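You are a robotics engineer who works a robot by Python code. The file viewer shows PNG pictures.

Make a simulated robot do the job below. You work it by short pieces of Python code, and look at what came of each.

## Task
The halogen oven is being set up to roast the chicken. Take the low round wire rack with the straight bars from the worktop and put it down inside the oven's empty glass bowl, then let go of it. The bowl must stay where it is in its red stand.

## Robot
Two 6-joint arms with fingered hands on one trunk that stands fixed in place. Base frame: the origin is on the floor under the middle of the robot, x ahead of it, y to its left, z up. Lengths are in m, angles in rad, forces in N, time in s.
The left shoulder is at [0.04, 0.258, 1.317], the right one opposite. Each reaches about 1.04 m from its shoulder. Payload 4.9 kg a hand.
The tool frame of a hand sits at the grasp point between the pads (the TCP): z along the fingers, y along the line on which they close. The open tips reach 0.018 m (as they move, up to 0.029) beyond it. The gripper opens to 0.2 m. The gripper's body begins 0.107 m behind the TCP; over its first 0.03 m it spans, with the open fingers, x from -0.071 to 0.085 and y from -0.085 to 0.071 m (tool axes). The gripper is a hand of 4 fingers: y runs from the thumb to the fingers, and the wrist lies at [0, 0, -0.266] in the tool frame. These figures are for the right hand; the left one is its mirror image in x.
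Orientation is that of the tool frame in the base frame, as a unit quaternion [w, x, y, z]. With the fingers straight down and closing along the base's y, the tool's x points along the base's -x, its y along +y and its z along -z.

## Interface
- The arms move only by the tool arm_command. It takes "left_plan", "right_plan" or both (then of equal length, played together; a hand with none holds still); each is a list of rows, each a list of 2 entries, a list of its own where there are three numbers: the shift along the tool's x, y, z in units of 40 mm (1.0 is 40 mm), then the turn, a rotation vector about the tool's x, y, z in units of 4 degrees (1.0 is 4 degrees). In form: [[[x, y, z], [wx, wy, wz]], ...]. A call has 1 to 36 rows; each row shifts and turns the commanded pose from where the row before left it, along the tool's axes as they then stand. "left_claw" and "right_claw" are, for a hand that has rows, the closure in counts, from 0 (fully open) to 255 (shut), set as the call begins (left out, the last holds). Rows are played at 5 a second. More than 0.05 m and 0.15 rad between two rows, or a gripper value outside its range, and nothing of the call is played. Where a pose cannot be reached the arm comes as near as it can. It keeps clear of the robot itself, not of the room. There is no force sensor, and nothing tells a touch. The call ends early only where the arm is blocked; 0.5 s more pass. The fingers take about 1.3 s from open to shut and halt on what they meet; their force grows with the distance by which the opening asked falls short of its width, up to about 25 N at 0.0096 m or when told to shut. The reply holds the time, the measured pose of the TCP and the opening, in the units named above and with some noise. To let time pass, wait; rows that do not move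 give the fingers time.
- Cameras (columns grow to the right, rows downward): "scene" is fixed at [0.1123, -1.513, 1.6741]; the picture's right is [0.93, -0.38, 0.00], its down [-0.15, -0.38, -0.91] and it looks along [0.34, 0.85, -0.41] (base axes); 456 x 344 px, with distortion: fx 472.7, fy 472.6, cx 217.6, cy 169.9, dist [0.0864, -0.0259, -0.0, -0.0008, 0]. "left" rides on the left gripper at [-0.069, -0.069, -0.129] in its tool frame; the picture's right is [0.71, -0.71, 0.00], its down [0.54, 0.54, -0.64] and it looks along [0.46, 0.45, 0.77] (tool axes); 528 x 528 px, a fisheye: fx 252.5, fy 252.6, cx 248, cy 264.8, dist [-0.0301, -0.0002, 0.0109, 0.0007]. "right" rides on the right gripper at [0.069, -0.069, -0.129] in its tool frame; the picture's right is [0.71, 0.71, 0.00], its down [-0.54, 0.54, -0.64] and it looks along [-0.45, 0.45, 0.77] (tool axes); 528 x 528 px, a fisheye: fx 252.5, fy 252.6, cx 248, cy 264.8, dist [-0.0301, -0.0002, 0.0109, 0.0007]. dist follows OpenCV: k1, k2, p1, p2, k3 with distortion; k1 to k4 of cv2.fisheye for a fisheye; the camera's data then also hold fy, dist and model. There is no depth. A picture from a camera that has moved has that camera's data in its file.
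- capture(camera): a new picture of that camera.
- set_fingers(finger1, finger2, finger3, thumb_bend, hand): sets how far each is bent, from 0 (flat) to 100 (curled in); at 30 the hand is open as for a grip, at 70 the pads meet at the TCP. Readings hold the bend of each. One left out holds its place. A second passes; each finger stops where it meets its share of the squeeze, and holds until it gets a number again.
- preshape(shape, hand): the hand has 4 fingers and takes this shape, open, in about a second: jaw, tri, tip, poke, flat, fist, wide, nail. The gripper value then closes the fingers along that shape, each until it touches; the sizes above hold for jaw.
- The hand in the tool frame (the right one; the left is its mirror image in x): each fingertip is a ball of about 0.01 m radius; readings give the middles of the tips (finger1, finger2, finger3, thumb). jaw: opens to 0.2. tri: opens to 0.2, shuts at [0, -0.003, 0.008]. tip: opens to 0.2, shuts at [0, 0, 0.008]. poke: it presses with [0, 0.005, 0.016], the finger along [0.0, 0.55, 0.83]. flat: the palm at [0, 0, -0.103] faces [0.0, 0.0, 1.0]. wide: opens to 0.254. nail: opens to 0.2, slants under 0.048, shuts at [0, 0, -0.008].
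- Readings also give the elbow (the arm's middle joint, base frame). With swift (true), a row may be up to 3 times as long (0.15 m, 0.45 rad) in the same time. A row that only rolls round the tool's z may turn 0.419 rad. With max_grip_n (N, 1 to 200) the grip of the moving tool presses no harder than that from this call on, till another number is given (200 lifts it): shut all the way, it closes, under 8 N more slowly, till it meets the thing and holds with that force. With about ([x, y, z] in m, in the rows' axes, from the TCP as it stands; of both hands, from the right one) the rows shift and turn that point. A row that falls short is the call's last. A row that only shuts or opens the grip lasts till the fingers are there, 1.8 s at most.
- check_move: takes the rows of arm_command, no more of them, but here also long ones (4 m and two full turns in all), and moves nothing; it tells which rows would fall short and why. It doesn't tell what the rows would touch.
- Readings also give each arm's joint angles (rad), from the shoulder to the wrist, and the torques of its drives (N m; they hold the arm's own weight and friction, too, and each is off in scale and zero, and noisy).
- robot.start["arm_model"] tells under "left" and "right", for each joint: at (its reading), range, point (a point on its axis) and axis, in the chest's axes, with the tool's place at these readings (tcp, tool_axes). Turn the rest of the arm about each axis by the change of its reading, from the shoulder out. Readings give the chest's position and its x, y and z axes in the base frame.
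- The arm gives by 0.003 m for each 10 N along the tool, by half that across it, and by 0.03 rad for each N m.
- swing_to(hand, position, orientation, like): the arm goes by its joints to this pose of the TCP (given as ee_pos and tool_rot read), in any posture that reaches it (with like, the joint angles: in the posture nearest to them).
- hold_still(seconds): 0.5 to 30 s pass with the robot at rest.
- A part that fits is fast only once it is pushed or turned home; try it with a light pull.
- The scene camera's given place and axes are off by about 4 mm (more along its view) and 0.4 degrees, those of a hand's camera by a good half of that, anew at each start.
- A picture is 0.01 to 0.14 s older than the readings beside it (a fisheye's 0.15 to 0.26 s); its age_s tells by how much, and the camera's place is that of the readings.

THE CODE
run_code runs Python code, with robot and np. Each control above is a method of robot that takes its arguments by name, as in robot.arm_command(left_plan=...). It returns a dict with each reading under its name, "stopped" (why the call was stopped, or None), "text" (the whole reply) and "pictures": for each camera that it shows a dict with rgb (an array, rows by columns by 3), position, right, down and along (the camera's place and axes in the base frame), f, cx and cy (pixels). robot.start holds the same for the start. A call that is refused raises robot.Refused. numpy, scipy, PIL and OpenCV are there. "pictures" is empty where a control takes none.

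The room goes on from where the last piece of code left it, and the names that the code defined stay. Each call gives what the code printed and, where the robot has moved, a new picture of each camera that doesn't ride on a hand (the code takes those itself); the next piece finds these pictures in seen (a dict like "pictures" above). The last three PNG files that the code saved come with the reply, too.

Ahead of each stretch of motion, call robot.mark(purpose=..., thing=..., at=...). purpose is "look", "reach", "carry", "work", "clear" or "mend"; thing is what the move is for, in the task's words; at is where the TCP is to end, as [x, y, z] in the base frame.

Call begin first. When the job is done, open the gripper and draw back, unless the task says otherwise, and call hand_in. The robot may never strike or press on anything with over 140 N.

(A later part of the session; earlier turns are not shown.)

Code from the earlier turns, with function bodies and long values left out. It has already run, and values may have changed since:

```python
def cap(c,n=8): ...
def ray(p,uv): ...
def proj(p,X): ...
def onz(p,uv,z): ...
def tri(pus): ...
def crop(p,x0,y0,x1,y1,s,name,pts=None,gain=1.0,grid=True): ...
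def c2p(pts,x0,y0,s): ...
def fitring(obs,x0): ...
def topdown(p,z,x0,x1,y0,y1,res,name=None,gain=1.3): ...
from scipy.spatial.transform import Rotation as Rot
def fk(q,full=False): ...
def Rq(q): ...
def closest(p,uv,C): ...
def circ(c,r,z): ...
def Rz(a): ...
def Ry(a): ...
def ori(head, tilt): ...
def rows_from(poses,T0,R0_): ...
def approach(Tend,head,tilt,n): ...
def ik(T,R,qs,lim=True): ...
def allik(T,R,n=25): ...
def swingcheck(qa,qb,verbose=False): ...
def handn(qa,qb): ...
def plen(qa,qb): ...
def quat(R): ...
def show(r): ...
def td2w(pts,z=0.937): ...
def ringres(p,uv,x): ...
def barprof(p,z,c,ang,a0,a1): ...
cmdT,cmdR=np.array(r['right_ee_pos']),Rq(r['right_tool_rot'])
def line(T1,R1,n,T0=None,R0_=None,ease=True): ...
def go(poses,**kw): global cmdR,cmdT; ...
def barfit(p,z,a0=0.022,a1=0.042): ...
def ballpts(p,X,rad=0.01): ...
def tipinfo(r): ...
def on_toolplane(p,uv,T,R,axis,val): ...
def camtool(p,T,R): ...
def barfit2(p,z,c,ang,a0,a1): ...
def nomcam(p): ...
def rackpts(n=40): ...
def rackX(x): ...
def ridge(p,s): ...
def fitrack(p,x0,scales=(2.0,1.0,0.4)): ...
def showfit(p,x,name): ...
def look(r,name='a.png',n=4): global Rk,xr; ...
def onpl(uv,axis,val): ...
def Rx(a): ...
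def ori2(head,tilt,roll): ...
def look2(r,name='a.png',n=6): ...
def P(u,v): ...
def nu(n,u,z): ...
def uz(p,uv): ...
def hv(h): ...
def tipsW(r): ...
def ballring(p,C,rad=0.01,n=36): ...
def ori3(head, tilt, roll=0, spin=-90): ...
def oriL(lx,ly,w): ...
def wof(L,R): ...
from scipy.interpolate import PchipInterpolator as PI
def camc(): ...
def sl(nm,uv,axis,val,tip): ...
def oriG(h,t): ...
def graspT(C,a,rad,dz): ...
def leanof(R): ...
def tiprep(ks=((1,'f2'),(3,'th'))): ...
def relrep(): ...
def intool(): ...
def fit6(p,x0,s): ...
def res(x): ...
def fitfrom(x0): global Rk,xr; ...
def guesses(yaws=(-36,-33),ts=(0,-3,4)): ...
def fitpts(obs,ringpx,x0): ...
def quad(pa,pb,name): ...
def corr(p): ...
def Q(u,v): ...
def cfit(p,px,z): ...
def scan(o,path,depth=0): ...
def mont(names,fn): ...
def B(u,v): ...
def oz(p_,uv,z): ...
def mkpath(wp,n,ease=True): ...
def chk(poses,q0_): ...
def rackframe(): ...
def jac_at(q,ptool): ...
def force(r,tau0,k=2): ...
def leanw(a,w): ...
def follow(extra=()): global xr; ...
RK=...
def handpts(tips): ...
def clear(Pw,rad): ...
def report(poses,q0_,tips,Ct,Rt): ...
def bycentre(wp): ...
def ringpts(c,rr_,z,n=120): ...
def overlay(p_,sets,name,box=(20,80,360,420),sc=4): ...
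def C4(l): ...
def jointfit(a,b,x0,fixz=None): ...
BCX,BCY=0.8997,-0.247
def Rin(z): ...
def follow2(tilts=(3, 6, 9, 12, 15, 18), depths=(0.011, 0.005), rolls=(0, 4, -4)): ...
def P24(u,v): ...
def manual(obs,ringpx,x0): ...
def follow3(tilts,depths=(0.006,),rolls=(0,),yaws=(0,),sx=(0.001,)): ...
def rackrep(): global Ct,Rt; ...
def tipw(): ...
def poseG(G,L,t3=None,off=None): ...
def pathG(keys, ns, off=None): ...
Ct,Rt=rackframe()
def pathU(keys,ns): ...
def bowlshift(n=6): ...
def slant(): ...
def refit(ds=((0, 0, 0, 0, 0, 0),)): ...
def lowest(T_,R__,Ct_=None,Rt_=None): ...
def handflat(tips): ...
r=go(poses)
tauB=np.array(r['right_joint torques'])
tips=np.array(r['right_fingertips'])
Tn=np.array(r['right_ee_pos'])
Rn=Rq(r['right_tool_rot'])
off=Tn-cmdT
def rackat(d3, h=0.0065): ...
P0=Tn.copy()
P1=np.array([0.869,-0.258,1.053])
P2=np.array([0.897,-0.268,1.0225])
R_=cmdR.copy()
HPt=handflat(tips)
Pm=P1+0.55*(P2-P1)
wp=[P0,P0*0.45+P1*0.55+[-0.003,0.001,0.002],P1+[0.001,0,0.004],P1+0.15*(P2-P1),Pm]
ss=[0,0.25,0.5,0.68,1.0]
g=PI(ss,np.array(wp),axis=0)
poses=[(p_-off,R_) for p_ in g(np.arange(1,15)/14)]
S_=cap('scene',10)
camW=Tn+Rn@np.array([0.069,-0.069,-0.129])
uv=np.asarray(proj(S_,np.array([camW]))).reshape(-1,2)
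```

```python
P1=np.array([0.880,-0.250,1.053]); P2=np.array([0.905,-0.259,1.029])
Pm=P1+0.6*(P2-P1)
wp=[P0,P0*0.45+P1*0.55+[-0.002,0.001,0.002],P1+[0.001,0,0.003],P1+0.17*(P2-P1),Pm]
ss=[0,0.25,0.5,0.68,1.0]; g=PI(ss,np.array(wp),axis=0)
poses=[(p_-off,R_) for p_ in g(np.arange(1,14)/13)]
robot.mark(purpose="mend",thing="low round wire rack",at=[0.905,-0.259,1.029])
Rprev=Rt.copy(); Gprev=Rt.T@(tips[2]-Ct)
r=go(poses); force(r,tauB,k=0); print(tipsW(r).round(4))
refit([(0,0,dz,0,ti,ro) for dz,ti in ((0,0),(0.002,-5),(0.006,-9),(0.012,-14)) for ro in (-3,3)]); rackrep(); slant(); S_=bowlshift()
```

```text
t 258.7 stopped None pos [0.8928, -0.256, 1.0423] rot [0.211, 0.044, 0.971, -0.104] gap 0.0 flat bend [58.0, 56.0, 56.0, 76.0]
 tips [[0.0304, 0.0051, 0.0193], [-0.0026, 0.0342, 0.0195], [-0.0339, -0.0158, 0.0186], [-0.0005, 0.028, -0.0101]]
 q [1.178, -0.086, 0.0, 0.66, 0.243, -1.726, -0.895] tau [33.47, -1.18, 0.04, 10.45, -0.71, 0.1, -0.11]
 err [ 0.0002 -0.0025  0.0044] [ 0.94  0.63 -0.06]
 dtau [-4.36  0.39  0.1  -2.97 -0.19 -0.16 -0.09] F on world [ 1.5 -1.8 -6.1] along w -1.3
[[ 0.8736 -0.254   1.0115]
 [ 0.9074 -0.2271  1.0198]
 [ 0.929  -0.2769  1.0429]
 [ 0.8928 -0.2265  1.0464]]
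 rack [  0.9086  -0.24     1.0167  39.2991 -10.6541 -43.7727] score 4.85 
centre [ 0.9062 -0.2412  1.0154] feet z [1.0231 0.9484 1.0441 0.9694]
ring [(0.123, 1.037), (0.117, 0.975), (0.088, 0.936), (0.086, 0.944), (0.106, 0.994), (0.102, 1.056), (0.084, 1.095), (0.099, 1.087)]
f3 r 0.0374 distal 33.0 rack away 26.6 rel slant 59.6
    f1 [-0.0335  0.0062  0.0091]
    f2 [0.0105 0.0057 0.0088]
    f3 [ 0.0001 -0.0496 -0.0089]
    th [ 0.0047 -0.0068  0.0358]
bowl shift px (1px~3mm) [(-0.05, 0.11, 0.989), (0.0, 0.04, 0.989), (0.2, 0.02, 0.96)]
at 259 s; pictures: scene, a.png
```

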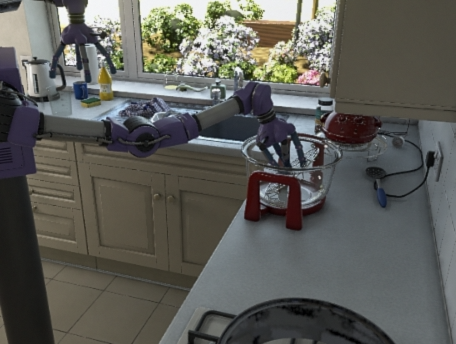

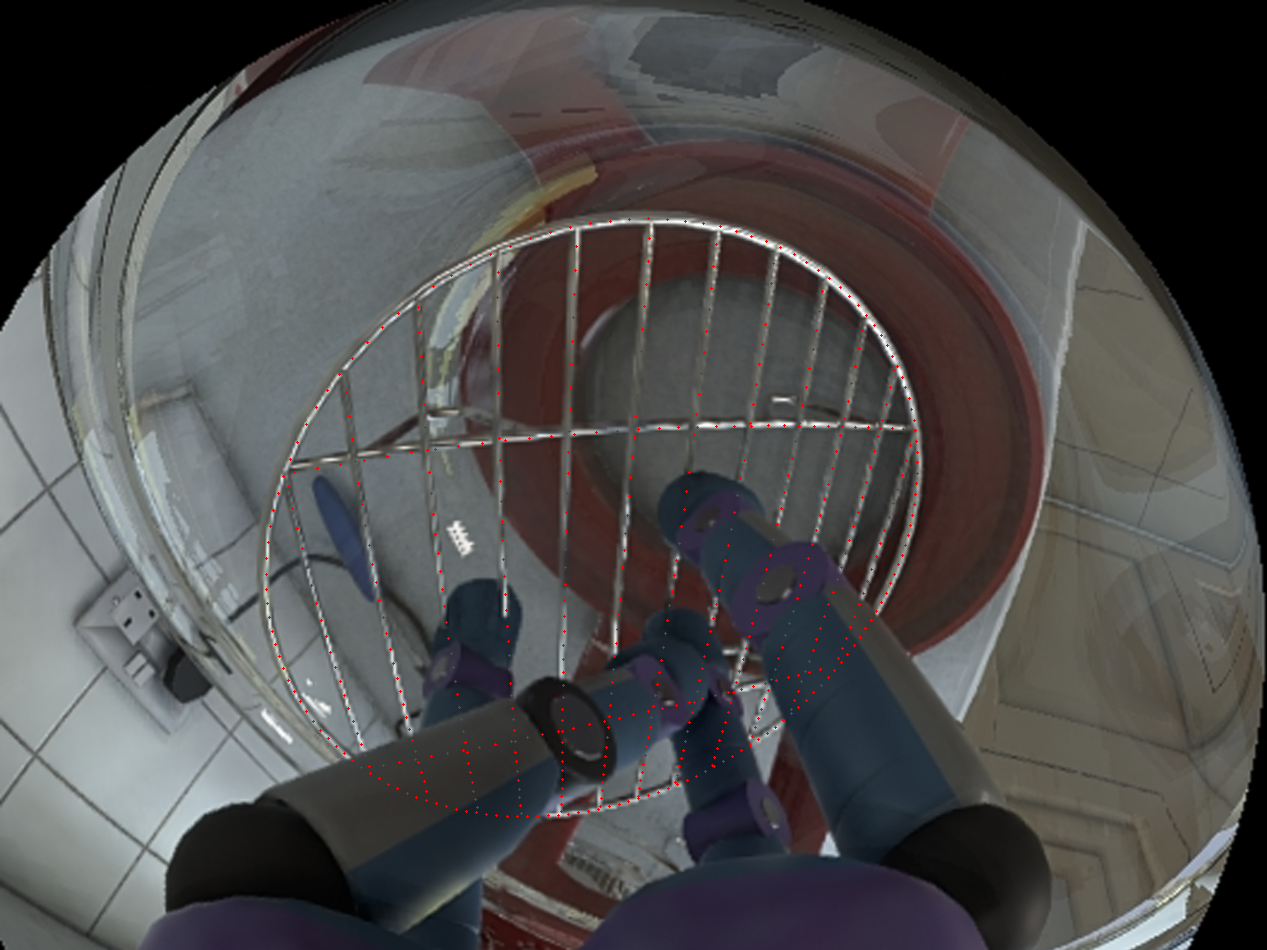

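```python
Rprev=Rt.copy(); Gprev=Rt.T@(np.array(r['right_fingertips'][2])-Ct)
r=go(line(cmdT+[0.008,-0.002,-0.010],cmdR,6)); force(r,tauB,k=0); print(tipsW(r).round(4))
r=robot.hold_still(seconds=0.5); show(r); force(r,tauB,k=0)
refit([(0,0,dz,0,ti,ro) for dz,ti in ((0,0),(0.002,-4),(0.006,-8),(0.012,-14)) for ro in (-3,3)]); rackrep(); slant(); S_=bowlshift()
```

```text
t 260.4 stopped None pos [0.9007, -0.2567, 1.0363] rot [0.205, 0.044, 0.973, -0.098] gap 0.1955 flat bend [58.0, 56.0, 55.0, 76.0]
 tips [[0.0287, 0.0052, 0.0187], [-0.0006, 0.0339, 0.0187], [-0.0362, -0.0155, 0.0187], [-0.0005, 0.028, -0.0101]]
 q [1.241, -0.077, 0.0, 0.531, 0.232, -1.655, -0.915] tau [28.45, -1.38, -0.32, 8.52, -0.54, 0.38, -0.11]
 err [ 0.0001 -0.0012  0.0084] [1.66 1.32 0.02]
 dtau [-9.38  0.19 -0.26 -4.9  -0.02  0.12 -0.09] F on world [  4.2  -2.1 -12. ] along w -1.0
[[ 0.8825 -0.2542  1.0069]
 [ 0.9128 -0.2275  1.0139]
 [ 0.9391 -0.2774  1.037 ]
 [ 0.9007 -0.2273  1.0407]]
t 260.9 stopped None pos [0.9008, -0.2568, 1.0364] rot [0.205, 0.044, 0.973, -0.097] gap 0.1955 flat bend [58.0, 56.0, 56.0, 76.0]
 tips [[0.0287, 0.0052, 0.0187], [-0.0006, 0.0339, 0.0187], [-0.0362, -0.0155, 0.0187], [-0.0005, 0.028, -0.0101]]
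 q [1.241, -0.077, 0.0, 0.531, 0.232, -1.655, -0.915] tau [28.12, -1.55, -0.14, 8.33, -0.6, 0.42, -0.06]
 dtau [-9.71  0.02 -0.08 -5.09 -0.08  0.16 -0.04] F on world [  4.6  -2.4 -12.5] along w -1.1
 rack [  0.9154  -0.2404   1.0102  40.2547  -9.452  -39.9392] score 5.23 
centre [ 0.914  -0.2417  1.0098] feet z [1.0147 0.9451 1.0337 0.9641]
ring [(0.129, 1.029), (0.12, 0.971), (0.088, 0.936), (0.082, 0.944), (0.101, 0.99), (0.102, 1.048), (0.095, 1.084), (0.111, 1.076)]
f3 r 0.0394 distal 33.0 rack away 22.1 rel slant 55.1
    f1 [-0.0321  0.0066  0.0089]
    f2 [0.0089 0.007  0.0096]
    f3 [ 0.0006 -0.051  -0.0068]
    th [ 0.0044 -0.0048  0.0361]
bowl shift px (1px~3mm) [(-0.07, 0.11, 0.989), (0.01, 0.07, 0.99), (0.2, 0.01, 0.962)]
at 261 s; pictures: scene, a.png
```

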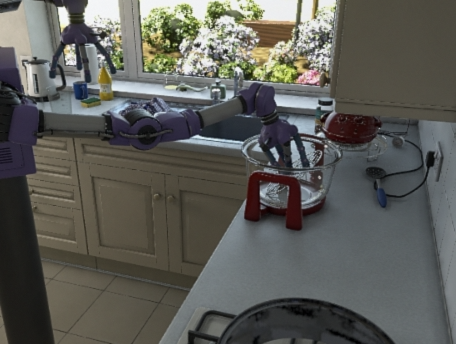

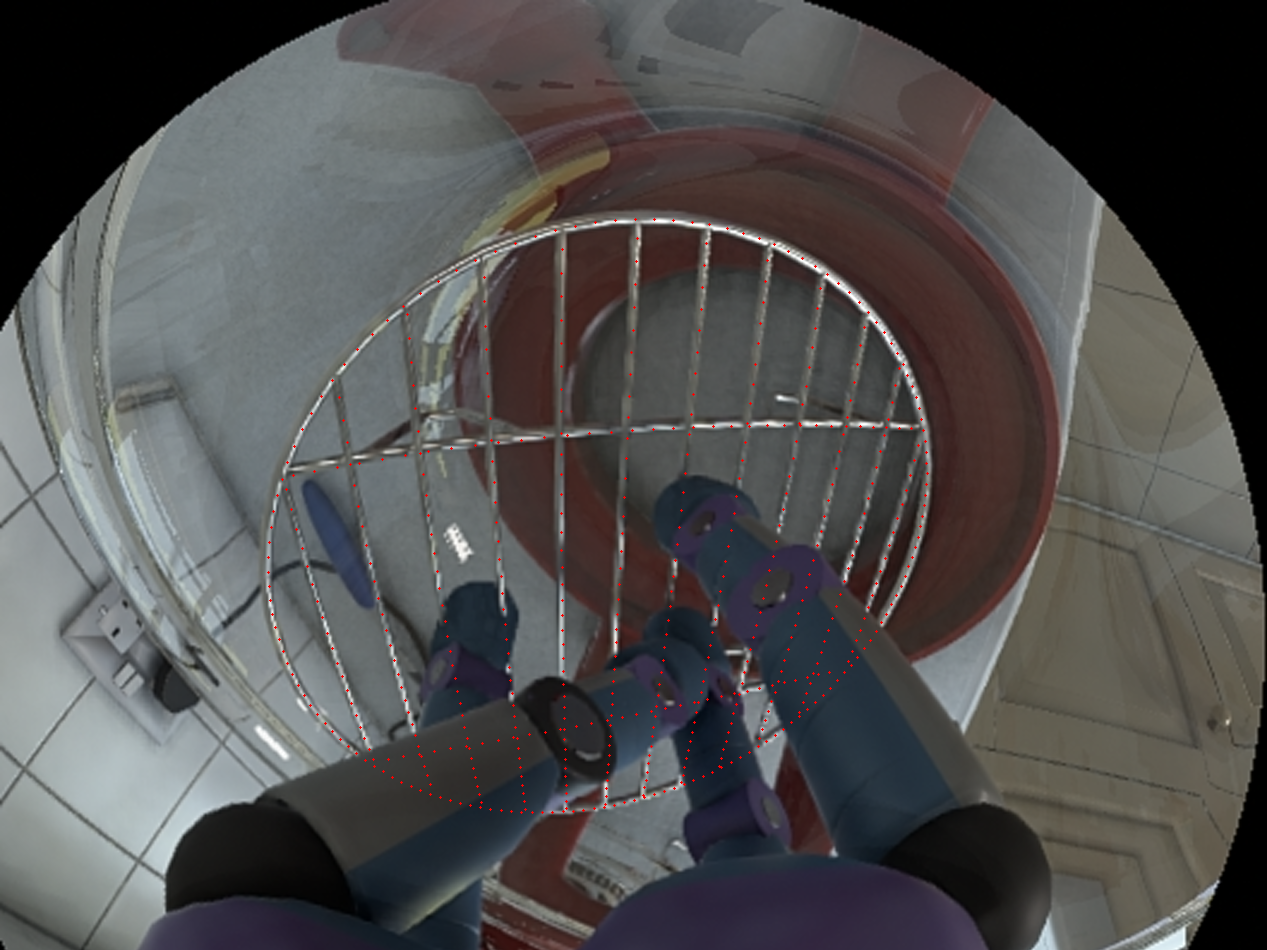

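```python
Rprev=Rt.copy(); Gprev=Rt.T@(np.array(r['right_fingertips'][2])-Ct)
r=go(line(cmdT+[0.005,0.001,-0.007],cmdR,5)); force(r,tauB,k=0); print(tipsW(r).round(4))
r=robot.hold_still(seconds=0.5); show(r); force(r,tauB,k=0)
refit([(0,0,dz,0,ti,ro) for dz,ti in ((0,0),(0.002,-4),(0.006,-8)) for ro in (-3,3)]); rackrep(); slant(); S_=bowlshift()
```

```text
t 262.4 stopped None pos [0.9056, -0.2574, 1.0319] rot [0.202, 0.045, 0.974, -0.096] gap 0.1955 flat bend [59.0, 57.0, 55.0, 76.0]
 tips [[0.0292, 0.0033, 0.0183], [-0.0006, 0.0339, 0.0187], [-0.0382, -0.0155, 0.0183], [-0.0005, 0.028, -0.0101]]
 q [1.281, -0.075, 0.0, 0.44, 0.213, -1.599, -0.927] tau [25.55, -2.98, 0.13, 7.02, -0.31, 0.33, -0.09]
 err [ 0.     -0.0029  0.011 ] [ 1.93  1.65 -0.08]
 dtau [-12.28  -1.41   0.19  -6.4    0.21   0.07  -0.07] F on world [  4.   -1.8 -15.1] along w -0.7
[[ 0.8864 -0.2565  1.0031]
 [ 0.9176 -0.2281  1.0096]
 [ 0.9456 -0.2782  1.0334]
 [ 0.9057 -0.228   1.0365]]
t 262.9 stopped None pos [0.9057, -0.2575, 1.0319] rot [0.202, 0.045, 0.974, -0.096] gap 0.1955 flat bend [58.0, 57.0, 55.0, 76.0]
 tips [[0.0292, 0.0033, 0.0183], [-0.0006, 0.0339, 0.0187], [-0.0382, -0.0155, 0.0183], [-0.0005, 0.028, -0.0101]]
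 q [1.281, -0.075, 0.0, 0.442, 0.213, -1.599, -0.927] tau [25.38, -3.0, 0.05, 6.91, -0.18, 0.34, -0.08]
 dtau [-12.45  -1.43   0.11  -6.51   0.34   0.08  -0.06] F on world [  3.9  -1.4 -15.3] along w -0.3
 rack [  0.9195  -0.2409   1.0049  41.4667  -8.9988 -36.8521] score 5.44 
centre [ 0.9189 -0.2427  1.0051] feet z [1.0072 0.9424 1.025  0.9602]
ring [(0.133, 1.023), (0.121, 0.969), (0.089, 0.936), (0.08, 0.944), (0.099, 0.987), (0.104, 1.041), (0.103, 1.074), (0.118, 1.067)]
f3 r 0.0412 distal 33.0 rack away 17.5 rel slant 50.5
    f1 [-0.0334  0.0069  0.0092]
    f2 [0.0093 0.0075 0.0094]
    f3 [ 0.0011 -0.0526 -0.0037]
    th [ 0.0048 -0.0027  0.0366]
bowl shift px (1px~3mm) [(-0.07, 0.1, 0.988), (0.02, 0.04, 0.992), (0.22, -0.01, 0.963)]
at 263 s; pictures: scene, a.png
```

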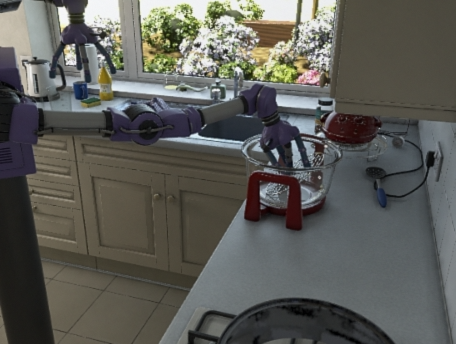

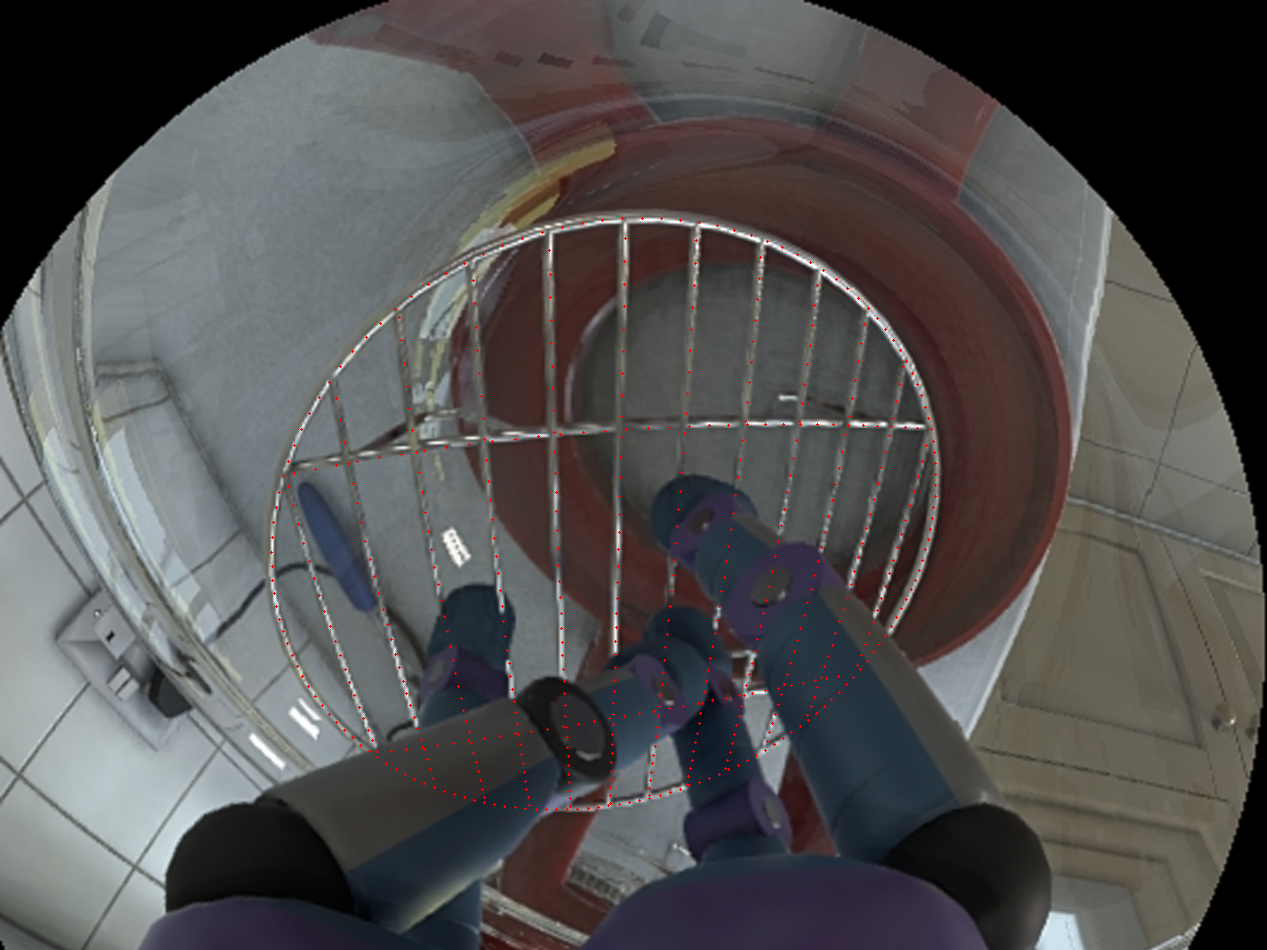

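```python
Rprev=Rt.copy(); Gprev=Rt.T@(np.array(r['right_fingertips'][2])-Ct)
r=go(line(cmdT+[0.003,0.0005,-0.0045],cmdR,4)); force(r,tauB,k=0); print(tipsW(r).round(4))
r=robot.hold_still(seconds=0.5); show(r); force(r,tauB,k=0)
refit([(0,0,dz,0,ti,ro) for dz,ti in ((0,0),(0.003,-3),(0.007,-7)) for ro in (-2,2)]); rackrep(); slant(); S_=bowlshift()
```

```text
t 264.2 stopped None pos [0.9078, -0.2568, 1.0263] rot [0.203, 0.045, 0.973, -0.098] gap 0.1955 flat bend [56.0, 57.0, 55.0, 76.0]
 tips [[0.0351, 0.0077, 0.019], [-0.0001, 0.0331, 0.0192], [-0.0365, -0.017, 0.0193], [-0.0005, 0.028, -0.0101]]
 q [1.302, -0.075, 0.0, 0.387, 0.192, -1.557, -0.934] tau [30.26, -3.44, 0.02, 8.85, -0.18, 0.21, -0.18]
 err [-0.0008 -0.0028  0.0099] [ 1.7   1.53 -0.12]
 dtau [-7.57 -1.87  0.08 -4.57  0.34 -0.05 -0.16] F on world [ 1.4 -0.3 -9.6] along w 0.1
[[ 0.8841 -0.2516  0.9937]
 [ 0.9195 -0.2285  1.0034]
 [ 0.9464 -0.2792  1.0266]
 [ 0.9079 -0.2274  1.0307]]
t 264.7 stopped None pos [0.9085, -0.2568, 1.0249] rot [0.205, 0.045, 0.973, -0.097] gap 0.0001 flat bend [56.0, 57.0, 55.0, 76.0]
 tips [[0.0347, 0.0062, 0.0191], [0.0001, 0.0324, 0.0194], [-0.0365, -0.017, 0.0193], [-0.0005, 0.028, -0.0101]]
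 q [1.293, -0.073, 0.0, 0.401, 0.195, -1.555, -0.935] tau [29.29, -2.65, -0.04, 8.28, -0.47, 0.55, -0.02]
 dtau [-8.54 -1.08  0.02 -5.14  0.05  0.29  0.  ] F on world [  4.4  -1.6 -12. ] along w -0.4
 rack [  0.9227  -0.242    1.0021  38.9864  -6.0815 -34.1848] score 5.86 
centre [ 0.92   -0.2431  0.999 ] feet z [1.0017 0.9402 1.0134 0.9519]
ring [(0.135, 1.011), (0.12, 0.961), (0.09, 0.934), (0.083, 0.944), (0.098, 0.987), (0.104, 1.037), (0.107, 1.064), (0.123, 1.054)]
f3 r 0.0403 distal 33.0 rack away 14.3 rel slant 47.3
    f1 [-0.0339  0.0134  0.0055]
    f2 [0.0091 0.0078 0.0078]
    f3 [ 0.0012 -0.0521 -0.0035]
    th [ 0.0041 -0.0009  0.0359]
bowl shift px (1px~3mm) [(-0.06, 0.12, 0.989), (0.0, 0.07, 0.99), (0.19, 0.01, 0.96)]
at 265 s; pictures: scene, a.png
```

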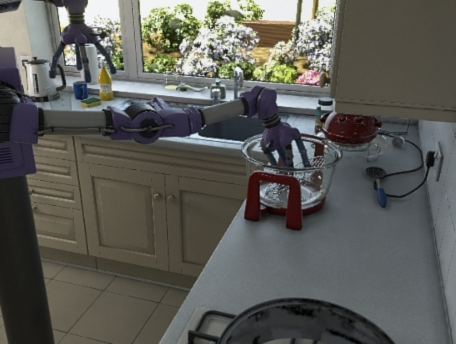

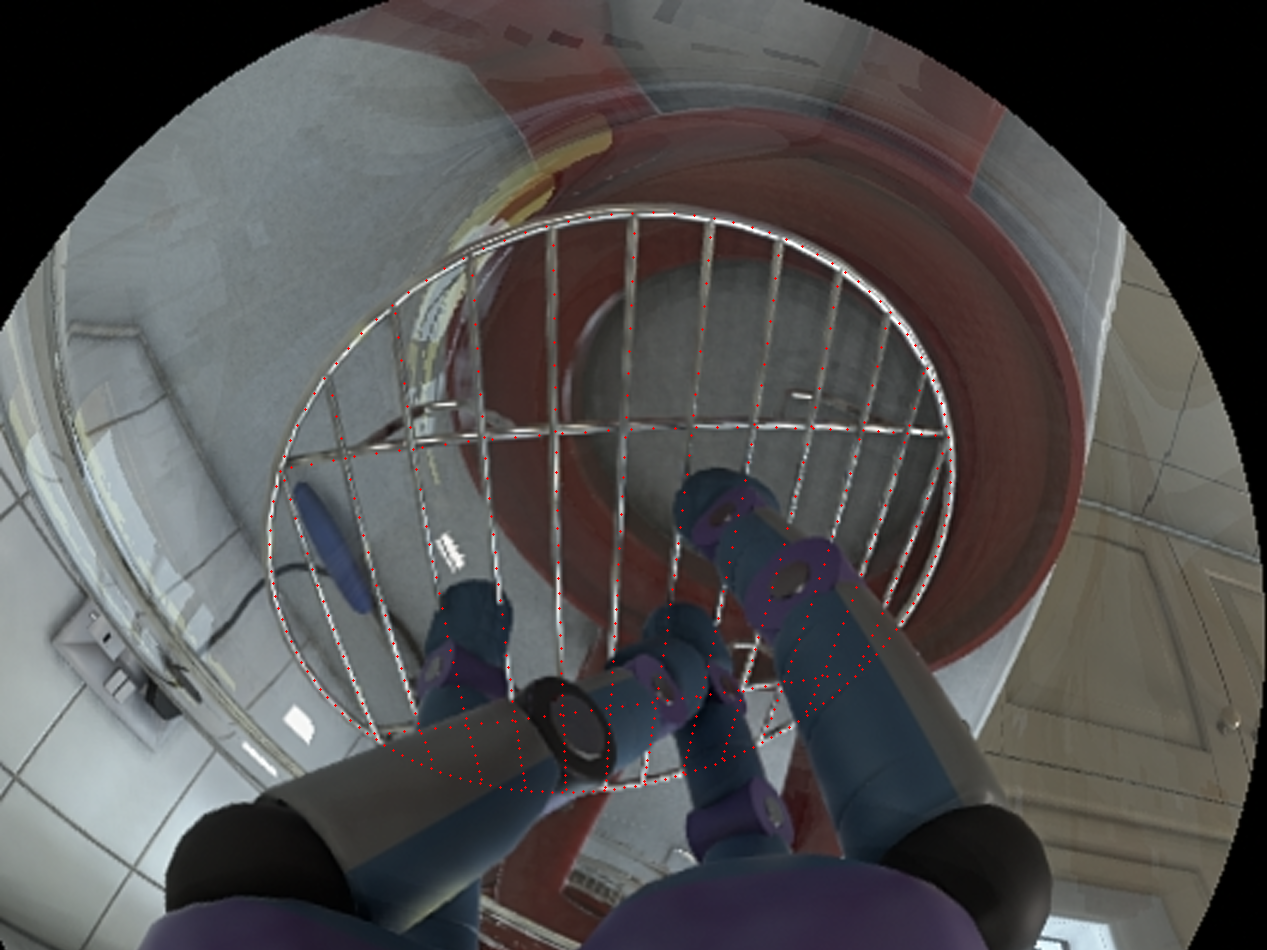

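```python
tips=np.array(r['right_fingertips']); Tn=np.array(r['right_ee_pos']); Rn=Rq(r['right_tool_rot'])
def rackat2(d3,h1,h2):
    G=np.array([[-0.0339,0.0145,h1],[0.0091,0.0078,h2],[0.0012,-0.0525,d3]])
    A=tips[[0,1,2]]; ga,aa_=G.mean(0),A.mean(0)
    Rr=Rot.align_vectors(A-aa_,G-ga)[0].as_matrix(); return aa_-Rr@ga,Rr
vw=np.array([-0.45,0.45,0.77]); dn=np.array([-0.54,0.54,-0.64]); rt=np.array([0.707,0.707,0]); g_=np.linspace(-1,1,7)
CUBE=np.array([np.array([0.069,-0.069,-0.129])-vw*(0.013+0.011*a)+dn*0.011*b+rt*0.011*c for a in g_ for b in g_ for c in g_])
def camclear(T_,R__): return clear(T_+CUBE@R__.T,0.0)[0]
def share(an):
    C=0.115*np.array([np.cos(np.radians(an)),np.sin(np.radians(an))])
    A=np.array([[1,1,-1],[-0.0339,0.0091,-0.0012],[0.0145,0.0078,0.0525]]); return np.linalg.solve(A,np.r_[1,C]).round(2)
an,E0,fz,tl=lowest(Tn,Rn); print('now',an,E0.round(4),fz.round(4),round(tl,1),'share f1,f2,f3',share(an),'cam',camclear(Tn,Rn),'cam at cmd',camclear(cmdT+off,cmdR),(cmdT+off).round(4))
print('lean now',np.degrees(np.arcsin(Rn[:2,2])).round(1),'cmd',np.degrees(np.arcsin(cmdR[:2,2])).round(1))
cen0=Tn+Rn@Ct
for (lx,ly,w) in ((24.5,-14,175),(24.5,-18,175),(26,-18,175),(27,-17,175),(26,-20,175),(28,-20,175)):
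    R__=oriL(lx,ly,w)
    for st in ((-0.0015,0.004,0.008),(0.007,0.005,0.009)):
        C_,R_2=rackat2(*st); an,P_,fz,tl=lowest(np.zeros(3),R__,C_,R_2)
        T_=np.r_[(cen0-R__@C_)[:2],E0[2]-P_[2]]
        print((lx,ly),st[0],'T',T_.round(4),'ang',an,share(an),'foot',round(fz.min()-P_[2]+0.002,4),'tilt',round(tl,1),'cam',camclear(T_,R__),'body',clear(T_+HPt[:60,:3]@R__.T,HPt[:60,3])[0],'q4',round(float(chk([(T_,R__)],r['right_joint angles'])[0][0][3]),2))
```

```text
now 100.0 [ 0.8509 -0.1786  0.9336] [1.0017 0.9402 1.0134 0.9519] 34.7 share f1,f2,f3 [0.98 1.66 1.64] cam 0.011 cam at cmd 0.004 [ 0.911  -0.2559  1.0171]
lean now [ 23. -12.] cmd [ 24.2 -13.6]
(24.5, -14) -0.0015 T [ 0.9081 -0.2557  1.025 ] ang 96.00000000000001 [0.8  1.88 1.68] foot 0.0104 tilt 34.6 cam 0.009 body 0.027 q4 0.51
(24.5, -14) 0.007 T [ 0.9075 -0.2555  1.0157] ang 100.0 [0.98 1.66 1.64] foot 0.0021 tilt 27.8 cam 0.001 body 0.019 q4 0.5
(24.5, -18) -0.0015 T [ 0.9079 -0.2538  1.0306] ang 92.0 [0.62 2.09 1.71] foot 0.0159 tilt 37.5 cam 0.016 body 0.023 q4 0.47
(24.5, -18) 0.007 T [ 0.9073 -0.2533  1.0214] ang 94.0 [0.71 1.98 1.69] foot 0.0074 tilt 30.7 cam 0.009 body 0.017 q4 0.46
(26, -18) -0.0015 T [ 0.9072 -0.2538  1.0319] ang 94.0 [0.71 1.98 1.69] foot 0.0159 tilt 38.5 cam 0.013 body 0.02 q4 0.57
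(26, -18) 0.007 T [ 0.9066 -0.2534  1.0228] ang 96.00000000000001 [0.8  1.88 1.68] foot 0.0076 tilt 31.7 cam 0.005 body 0.014 q4 0.57
(27, -17) -0.0015 T [ 0.9068 -0.2543  1.0314] ang 96.00000000000001 [0.8  1.88 1.68] foot 0.0147 tilt 38.4 cam 0.009 body 0.019 q4 0.63
(27, -17) 0.007 T [ 0.9062 -0.2539  1.0224] ang 98.0 [0.89 1.77 1.66] foot 0.0064 tilt 31.7 cam 0.001 body 0.013 q4 0.63
(26, -20) -0.0015 T [ 0.9071 -0.2528  1.0345] ang 92.0 [0.62 2.09 1.71] foot 0.0187 tilt 40.0 cam 0.016 body 0.018 q4 0.55
(26, -20) 0.007 T [ 0.9065 -0.2523  1.0256] ang 94.0 [0.71 1.98 1.69] foot 0.0103 tilt 33.1 cam 0.008 body 0.012 q4 0.55
(28, -20) -0.0015 T [ 0.9062 -0.2529  1.0361] ang 94.0 [0.71 1.98 1.69] foot 0.0187 tilt 41.3 cam 0.011 body 0.014 q4 0.65
(28, -20) 0.007 T [ 0.9056 -0.2523  1.0274] ang 96.00000000000001 [0.8  1.88 1.68] foot 0.0104 tilt 34.5 cam 0.004 body 0.008 q4 0.65
at 265 s; pictures: none, as the robot has not moved
```

```python
Rprev=Rt.copy(); Gprev=Rt.T@(np.array(r['right_fingertips'][2])-Ct)
Tt=np.array([0.9105,-0.2535,1.0175]); Rt_=oriL(25,-19,175)
print('cam',camclear(Tt,Rt_),'body',clear(Tt+HPt[:60,:3]@Rt_.T,HPt[:60,3]))
r=go(line(Tt-off,Rt_,6)); force(r,tauB,k=0); print(tipsW(r).round(4))
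r=robot.hold_still(seconds=0.5); show(r); force(r,tauB,k=0)
refit([(0,0,dz,0,ti,ro) for dz,ti in ((0,0),(0.003,-3),(0.007,-7)) for ro in (-2,2)]); rackrep(); slant(); S_=bowlshift()
```

```text
cam 0.006 body [0.014 0.178 0.226 0.092]
t 266.4 stopped None pos [0.9081, -0.2541, 1.0258] rot [0.211, 0.045, 0.967, -0.135] gap 0.0001 flat bend [56.0, 58.0, 55.0, 76.0]
 tips [[0.0348, 0.0057, 0.0195], [0.0009, 0.0307, 0.019], [-0.0373, -0.0198, 0.018], [0.0, 0.0258, -0.0094]]
 q [1.302, -0.103, 0.0, 0.37, 0.089, -1.536, -0.902] tau [28.55, -3.45, -0.18, 7.7, -0.36, 0.81, -0.17]
 err [ 0.     -0.0025  0.009 ] [ 2.34  1.24 -0.02]
 dtau [-9.28 -1.88 -0.12 -5.72  0.16  0.55 -0.15] F on world [  5.4  -2.2 -13. ] along w -0.7
[[ 0.8851 -0.253   0.9927]
 [ 0.9192 -0.2299  1.0014]
 [ 0.9462 -0.2793  1.0305]
 [ 0.9081 -0.2267  1.0278]]
t 266.9 stopped None pos [0.9081, -0.2538, 1.0257] rot [0.21, 0.044, 0.967, -0.135] gap 0.0001 flat bend [56.0, 58.0, 55.0, 76.0]
 tips [[0.0348, 0.0057, 0.0195], [0.0005, 0.0316, 0.0179], [-0.0373, -0.0198, 0.018], [0.0, 0.0258, -0.0094]]
 q [1.304, -0.103, 0.0, 0.368, 0.089, -1.536, -0.902] tau [28.44, -3.4, -0.2, 8.22, -0.59, 0.68, -0.14]
 dtau [-9.39 -1.83 -0.14 -5.2  -0.07  0.42 -0.12] F on world [  5.1  -2.7 -12.2] along w -1.3
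 rack [  0.9215  -0.2419   0.9996  38.3171  -5.4479 -34.0816] score 5.3 
centre [ 0.9201 -0.2442  0.9988] feet z [1.002  0.9405 1.0125 0.9511]
ring [(0.134, 1.01), (0.119, 0.96), (0.089, 0.934), (0.083, 0.945), (0.099, 0.988), (0.104, 1.037), (0.108, 1.064), (0.124, 1.052)]
f3 r 0.0422 distal 33.0 rack away 9.3 rel slant 42.3
    f1 [-0.0333  0.0141  0.0059]
    f2 [0.0093 0.0093 0.0093]
    f3 [ 0.0019 -0.0537  0.0017]
    th [0.0042 0.0017 0.0357]
bowl shift px (1px~3mm) [(-0.07, 0.13, 0.989), (-0.0, 0.05, 0.991), (0.24, -0.02, 0.96)]
at 267 s; pictures: scene, a.png
```

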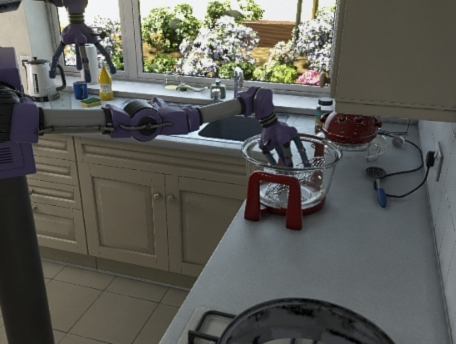

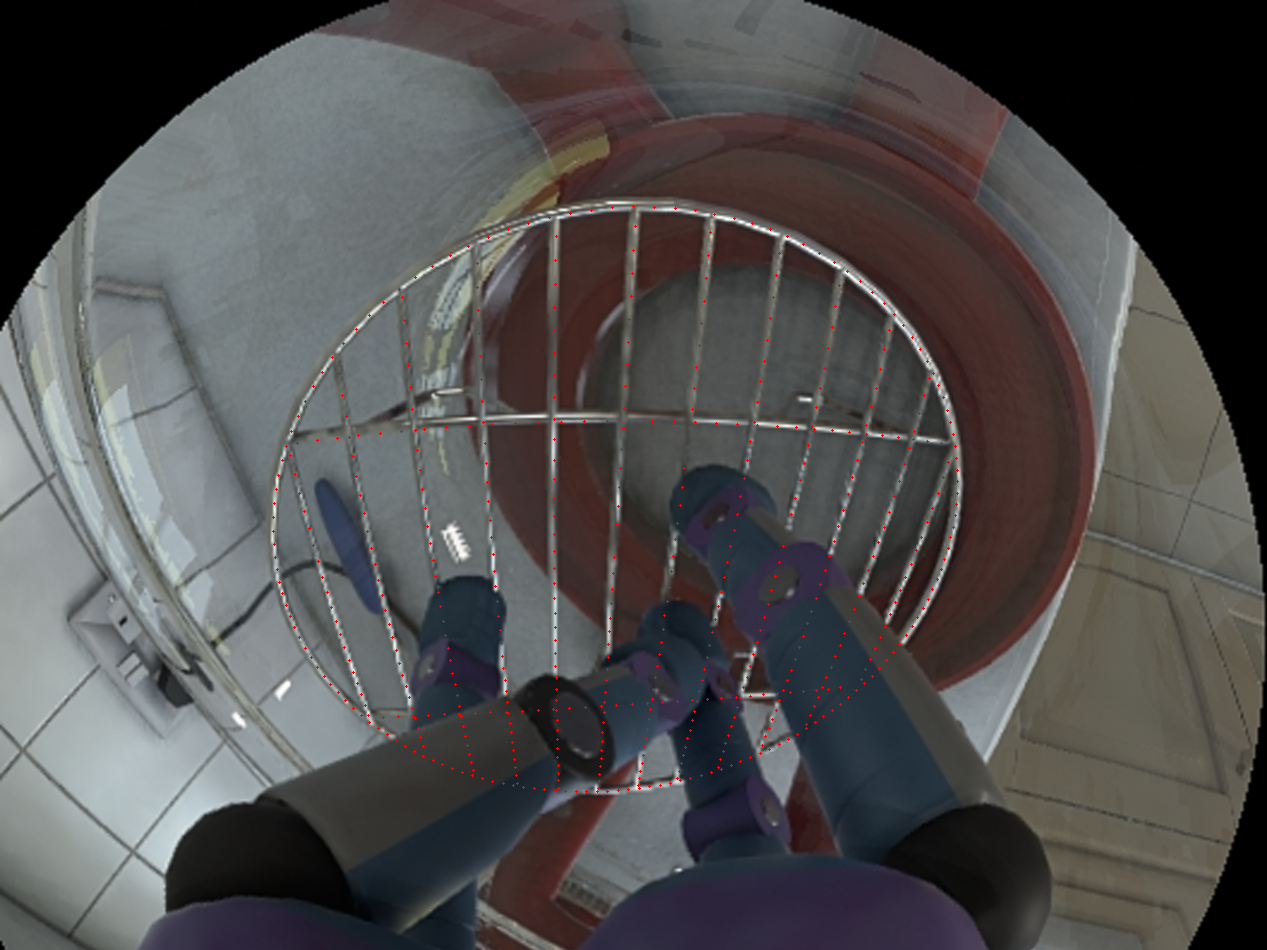

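```python
Rprev=Rt.copy(); Gprev=Rt.T@(np.array(r['right_fingertips'][2])-Ct)
Tt=np.array([0.9105,-0.2525,1.0185]); Rt_=oriL(25,-22,175)
print('cam',camclear(Tt,Rt_),'body',clear(Tt+HPt[:60,:3]@Rt_.T,HPt[:60,3]))
r=go(line(Tt-off,Rt_,5)); force(r,tauB,k=0); print(tipsW(r).round(4))
r=robot.hold_still(seconds=0.8); show(r); force(r,tauB,k=0)
refit([(0,0,dz,0,ti,ro) for dz,ti in ((0,0),(0.003,-3),(0.007,-7)) for ro in (-2,2)]); rackrep(); slant(); S_=bowlshift()
```

```text
cam 0.009 body [0.009 0.183 0.232 0.097]
t 268.4 stopped None pos [0.9071, -0.2518, 1.0294] rot [0.211, 0.045, 0.964, -0.155] gap 0.1954 flat bend [57.0, 58.0, 55.0, 76.0]
 tips [[0.0327, 0.0054, 0.0184], [-0.001, 0.0295, 0.0187], [-0.0365, -0.0216, 0.0182], [0.0, 0.0258, -0.0094]]
 q [1.332, -0.119, 0.0, 0.309, 0.028, -1.518, -0.874] tau [25.69, -2.21, -0.17, 7.1, -0.94, 0.3, -0.23]
 err [-0.001  -0.0012  0.0116] [2.99 1.32 0.06]
 dtau [-12.14  -0.64  -0.11  -6.32  -0.42   0.04  -0.21] F on world [  4.9  -5.1 -14.3] along w -3.7
[[ 0.8855 -0.2518  0.9983]
 [ 0.9198 -0.2298  1.0054]
 [ 0.9441 -0.2788  1.0351]
 [ 0.9073 -0.2244  1.0303]]
t 269.2 stopped None pos [0.9069, -0.2524, 1.0289] rot [0.209, 0.046, 0.964, -0.158] gap 0.1954 flat bend [59.0, 58.0, 55.0, 76.0]
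 tips [[0.0274, 0.0052, 0.0169], [-0.0016, 0.0311, 0.0194], [-0.0376, -0.0201, 0.0194], [0.0, 0.0258, -0.0094]]
 q [1.342, -0.12, 0.0, 0.293, 0.023, -1.52, -0.871] tau [24.47, -1.85, -0.19, 5.51, -0.63, 0.05, -0.13]
 dtau [-13.36  -0.28  -0.13  -7.91  -0.11  -0.21  -0.11] F on world [  3.8  -5.  -16.3] along w -3.8
 rack [  0.9217  -0.2422   1.0027  38.427   -6.3783 -35.6519] score 5.54 
centre [ 0.9203 -0.2445  1.0018] feet z [1.0055 0.9417 1.0183 0.9545]
ring [(0.134, 1.015), (0.119, 0.963), (0.088, 0.934), (0.081, 0.945), (0.099, 0.989), (0.105, 1.04), (0.106, 1.069), (0.122, 1.059)]
f3 r 0.0426 distal 33.0 rack away 9.0 rel slant 42.0
    f1 [-0.0289  0.0089  0.01  ]
    f2 [0.01   0.0089 0.0077]
    f3 [ 0.0022 -0.0529  0.0011]
    th [0.0051 0.003  0.036 ]
bowl shift px (1px~3mm) [(-0.06, 0.11, 0.989), (0.01, 0.01, 0.992), (0.23, 0.01, 0.961)]
at 269 s; pictures: scene, a.png
```

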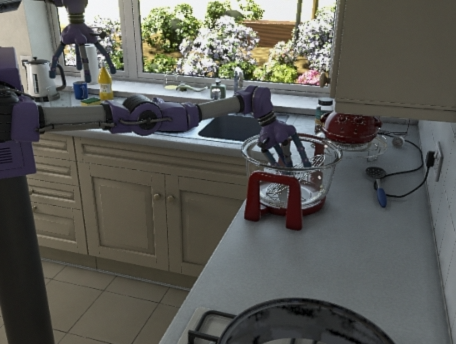

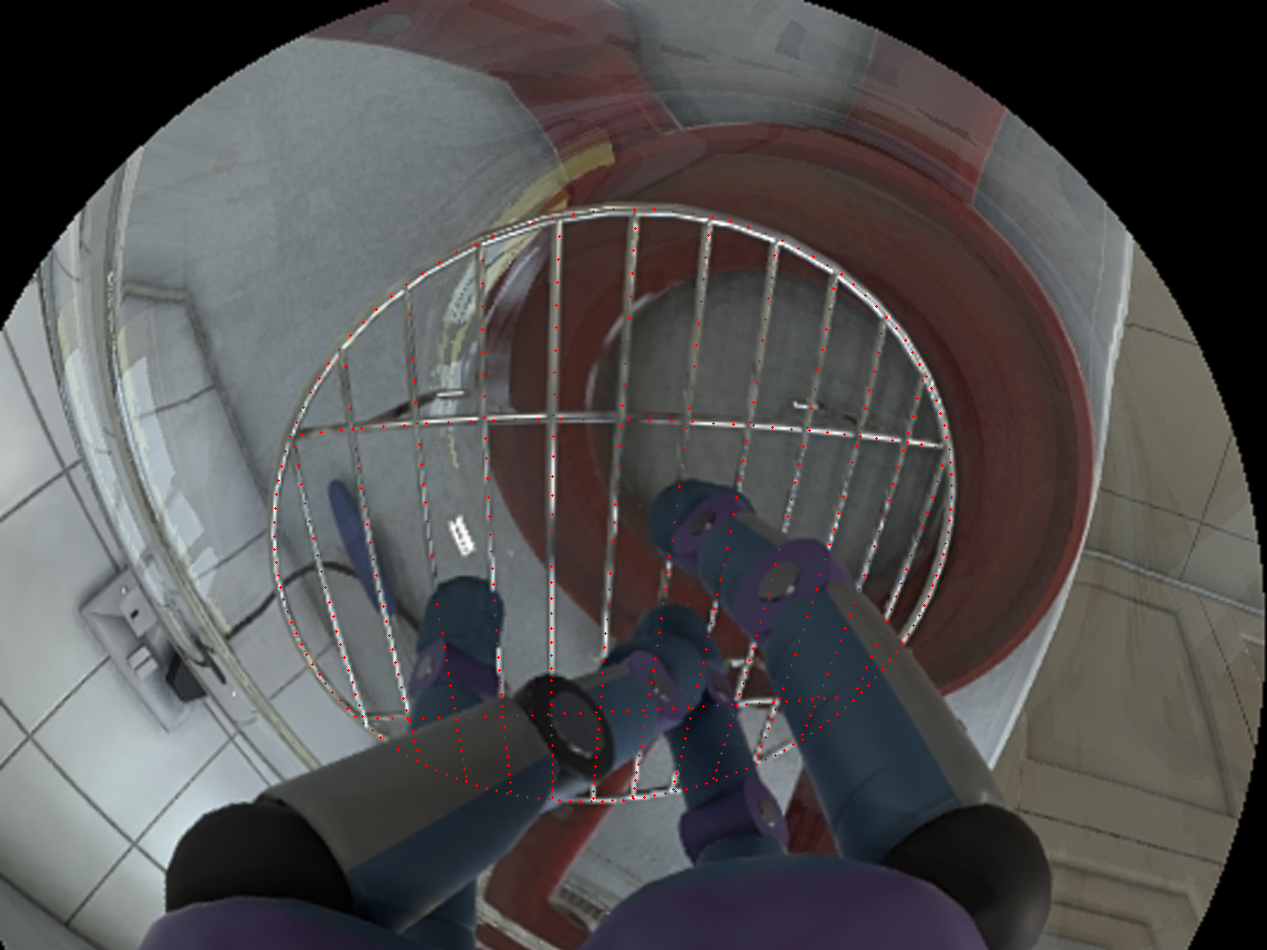

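```python
Rprev=Rt.copy(); Gprev=Rt.T@(np.array(r['right_fingertips'][2])-Ct)
Tt=np.array([0.9115,-0.2525,1.0140]); Rt_=oriL(25,-22,175)
print('cam',camclear(Tt,Rt_),'body',clear(Tt+HPt[:60,:3]@Rt_.T,HPt[:60,3]))
r=go(line(Tt-off,Rt_,4)); force(r,tauB,k=0); print(tipsW(r).round(4))
r=robot.hold_still(seconds=0.8); show(r); force(r,tauB,k=0)
refit([(0,0,dz,0,ti,ro) for dz,ti in ((0,0),(0.003,-3),(0.007,-7)) for ro in (-2,2)]); rackrep(); slant(); S_=bowlshift()
```

```text
cam 0.006 body [0.009 0.185 0.236 0.096]
t 270.5 stopped None pos [0.9071, -0.2526, 1.0285] rot [0.208, 0.047, 0.964, -0.157] gap 0.1954 flat bend [59.0, 58.0, 55.0, 76.0]
 tips [[0.0274, 0.0052, 0.0169], [-0.0016, 0.0311, 0.0194], [-0.0376, -0.0201, 0.0194], [0.0, 0.0258, -0.0094]]
 q [1.367, -0.12, 0.0, 0.244, 0.016, -1.496, -0.869] tau [19.56, -1.86, 0.16, 3.36, 0.03, -0.31, -0.25]
 err [-0.002  -0.002   0.0152] [ 2.84  1.62 -0.27]
 dtau [-18.27  -0.29   0.22 -10.06   0.55  -0.57  -0.23] F on world [  1.9  -4.4 -20.8] along w -3.8
[[ 0.8895 -0.2524  1.001 ]
 [ 0.9209 -0.2295  1.0036]
 [ 0.9456 -0.2788  1.0331]
 [ 0.9075 -0.2252  1.0293]]
t 271.3 stopped None pos [0.9069, -0.2529, 1.0292] rot [0.206, 0.048, 0.965, -0.157] gap 0.1954 flat bend [59.0, 57.0, 55.0, 76.0]
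 tips [[0.0275, 0.005, 0.0183], [-0.0029, 0.0314, 0.0182], [-0.0366, -0.0195, 0.0194], [0.0, 0.0258, -0.0094]]
 q [1.37, -0.119, 0.0, 0.241, 0.016, -1.496, -0.866] tau [18.4, -2.71, -0.19, 2.53, 0.22, -0.52, -0.24]
 dtau [-19.43  -1.14  -0.13 -10.89   0.74  -0.78  -0.22] F on world [  0.7  -4.  -21.5] along w -3.7
 rack [  0.9214  -0.2414   1.0027  38.5342  -6.1942 -35.9296] score 5.67 
centre [ 0.9212 -0.2441  1.0016] feet z [1.0057 0.9417 1.0179 0.9539]
ring [(0.135, 1.014), (0.12, 0.962), (0.087, 0.934), (0.081, 0.945), (0.098, 0.989), (0.104, 1.041), (0.106, 1.069), (0.123, 1.058)]
f3 r 0.0415 distal 33.0 rack away 9.5 rel slant 42.5
    f1 [-0.0304  0.0087  0.0091]
    f2 [0.0099 0.0075 0.0093]
    f3 [ 0.0002 -0.0522  0.0013]
    th [0.0038 0.0023 0.0365]
bowl shift px (1px~3mm) [(-0.05, 0.11, 0.989), (0.01, 0.07, 0.991), (0.21, 0.02, 0.962)]
at 271 s; pictures: scene, a.png
```

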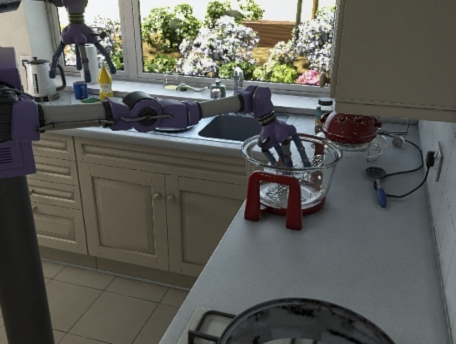

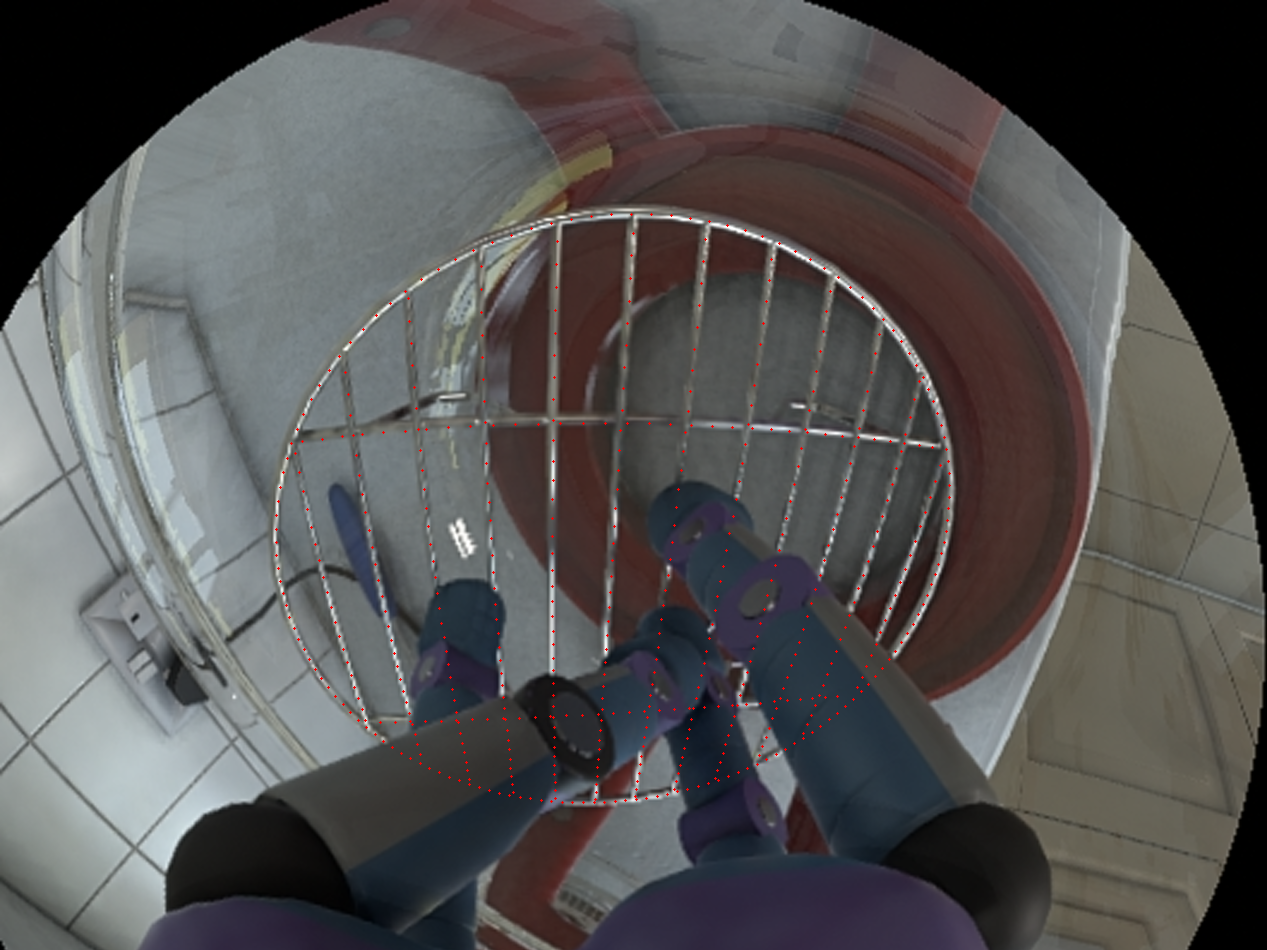

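```python
tips=np.array(r['right_fingertips']); Tn=np.array(r['right_ee_pos']); Rn=Rq(r['right_tool_rot'])
print('cam',camclear(Tn,Rn),'body',clear(Tn+HPt[:60,:3]@Rn.T,HPt[:60,3]))
an,E0,fz,tl=lowest(Tn,Rn); print(an,E0,fz,tl)
dt=np.array(r['right_joint torques'])-tauB
sg=np.array([1.0,0.8,9,0.5,0.1,0.1,0.1])
def fitF(Pw):
    J=jac_at(r['right_joint angles'],Rn.T@(Pw-Tn)); F_,*_=np.linalg.lstsq(J.T/sg[:,None],dt/sg,rcond=None); return F_.round(1),(J.T@F_-dt).round(2)
print('edge',fitF(E0))
Ft=Tn+(Ct+RK[48:]@Rt.T)@Rn.T; print('foot',Ft[Ft[:,2].argmin()].round(3),fitF(Ft[Ft[:,2].argmin()]))
for p in ([0.072,0,-0.115],[0.072,0,-0.135],[0.069,-0.069,-0.129]):
    W=Tn+Rn@p; print(p,W.round(3),round(float(np.hypot(W[0]-BCX,W[1]-BCY)),3),fitF(W))
S_=cap('scene',10); crop(S_,232,110,322,200,12,'s.png',gain=1.5)
```

```text
cam 0.019 body [0.022 0.17  0.218 0.099]
100.0 [ 0.85404687 -0.18015358  0.93352149] [1.00570924 0.94169746 1.01788542 0.95387363] 36.272659955833745
edge (array([ -0.8,   0.9, -23.6]), array([-0.14,  0.66,  0.13,  0.11,  0.03,  0.01, -0.03]))
foot [ 0.858 -0.246  0.935] (array([ -1.2,  -3.2, -22.3]), array([ 0.71,  4.01,  0.13,  0.53,  0.15, -0.05,  0.22]))
[0.072, 0, -0.115] [ 0.797 -0.214  1.099] 0.108 (array([-10.9,  -2.3, -22.1]), array([ 0.34,  2.67,  0.13,  0.46,  0.08, -0.07,  0.39]))
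[0.072, 0, -0.135] [ 0.79  -0.207  1.116] 0.117 (array([-13.2,  -1.9, -22.2]), array([ 0.16,  2.16,  0.13,  0.4 ,  0.04, -0.07,  0.4 ]))
[0.069, -0.069, -0.129] [ 0.784 -0.275  1.132] 0.119 (array([-11.7,  -9. , -17. ]), array([4.61, 8.16, 0.13, 2.97, 0.03, 0.31, 1.04]))
at 271 s; pictures: s.png
```

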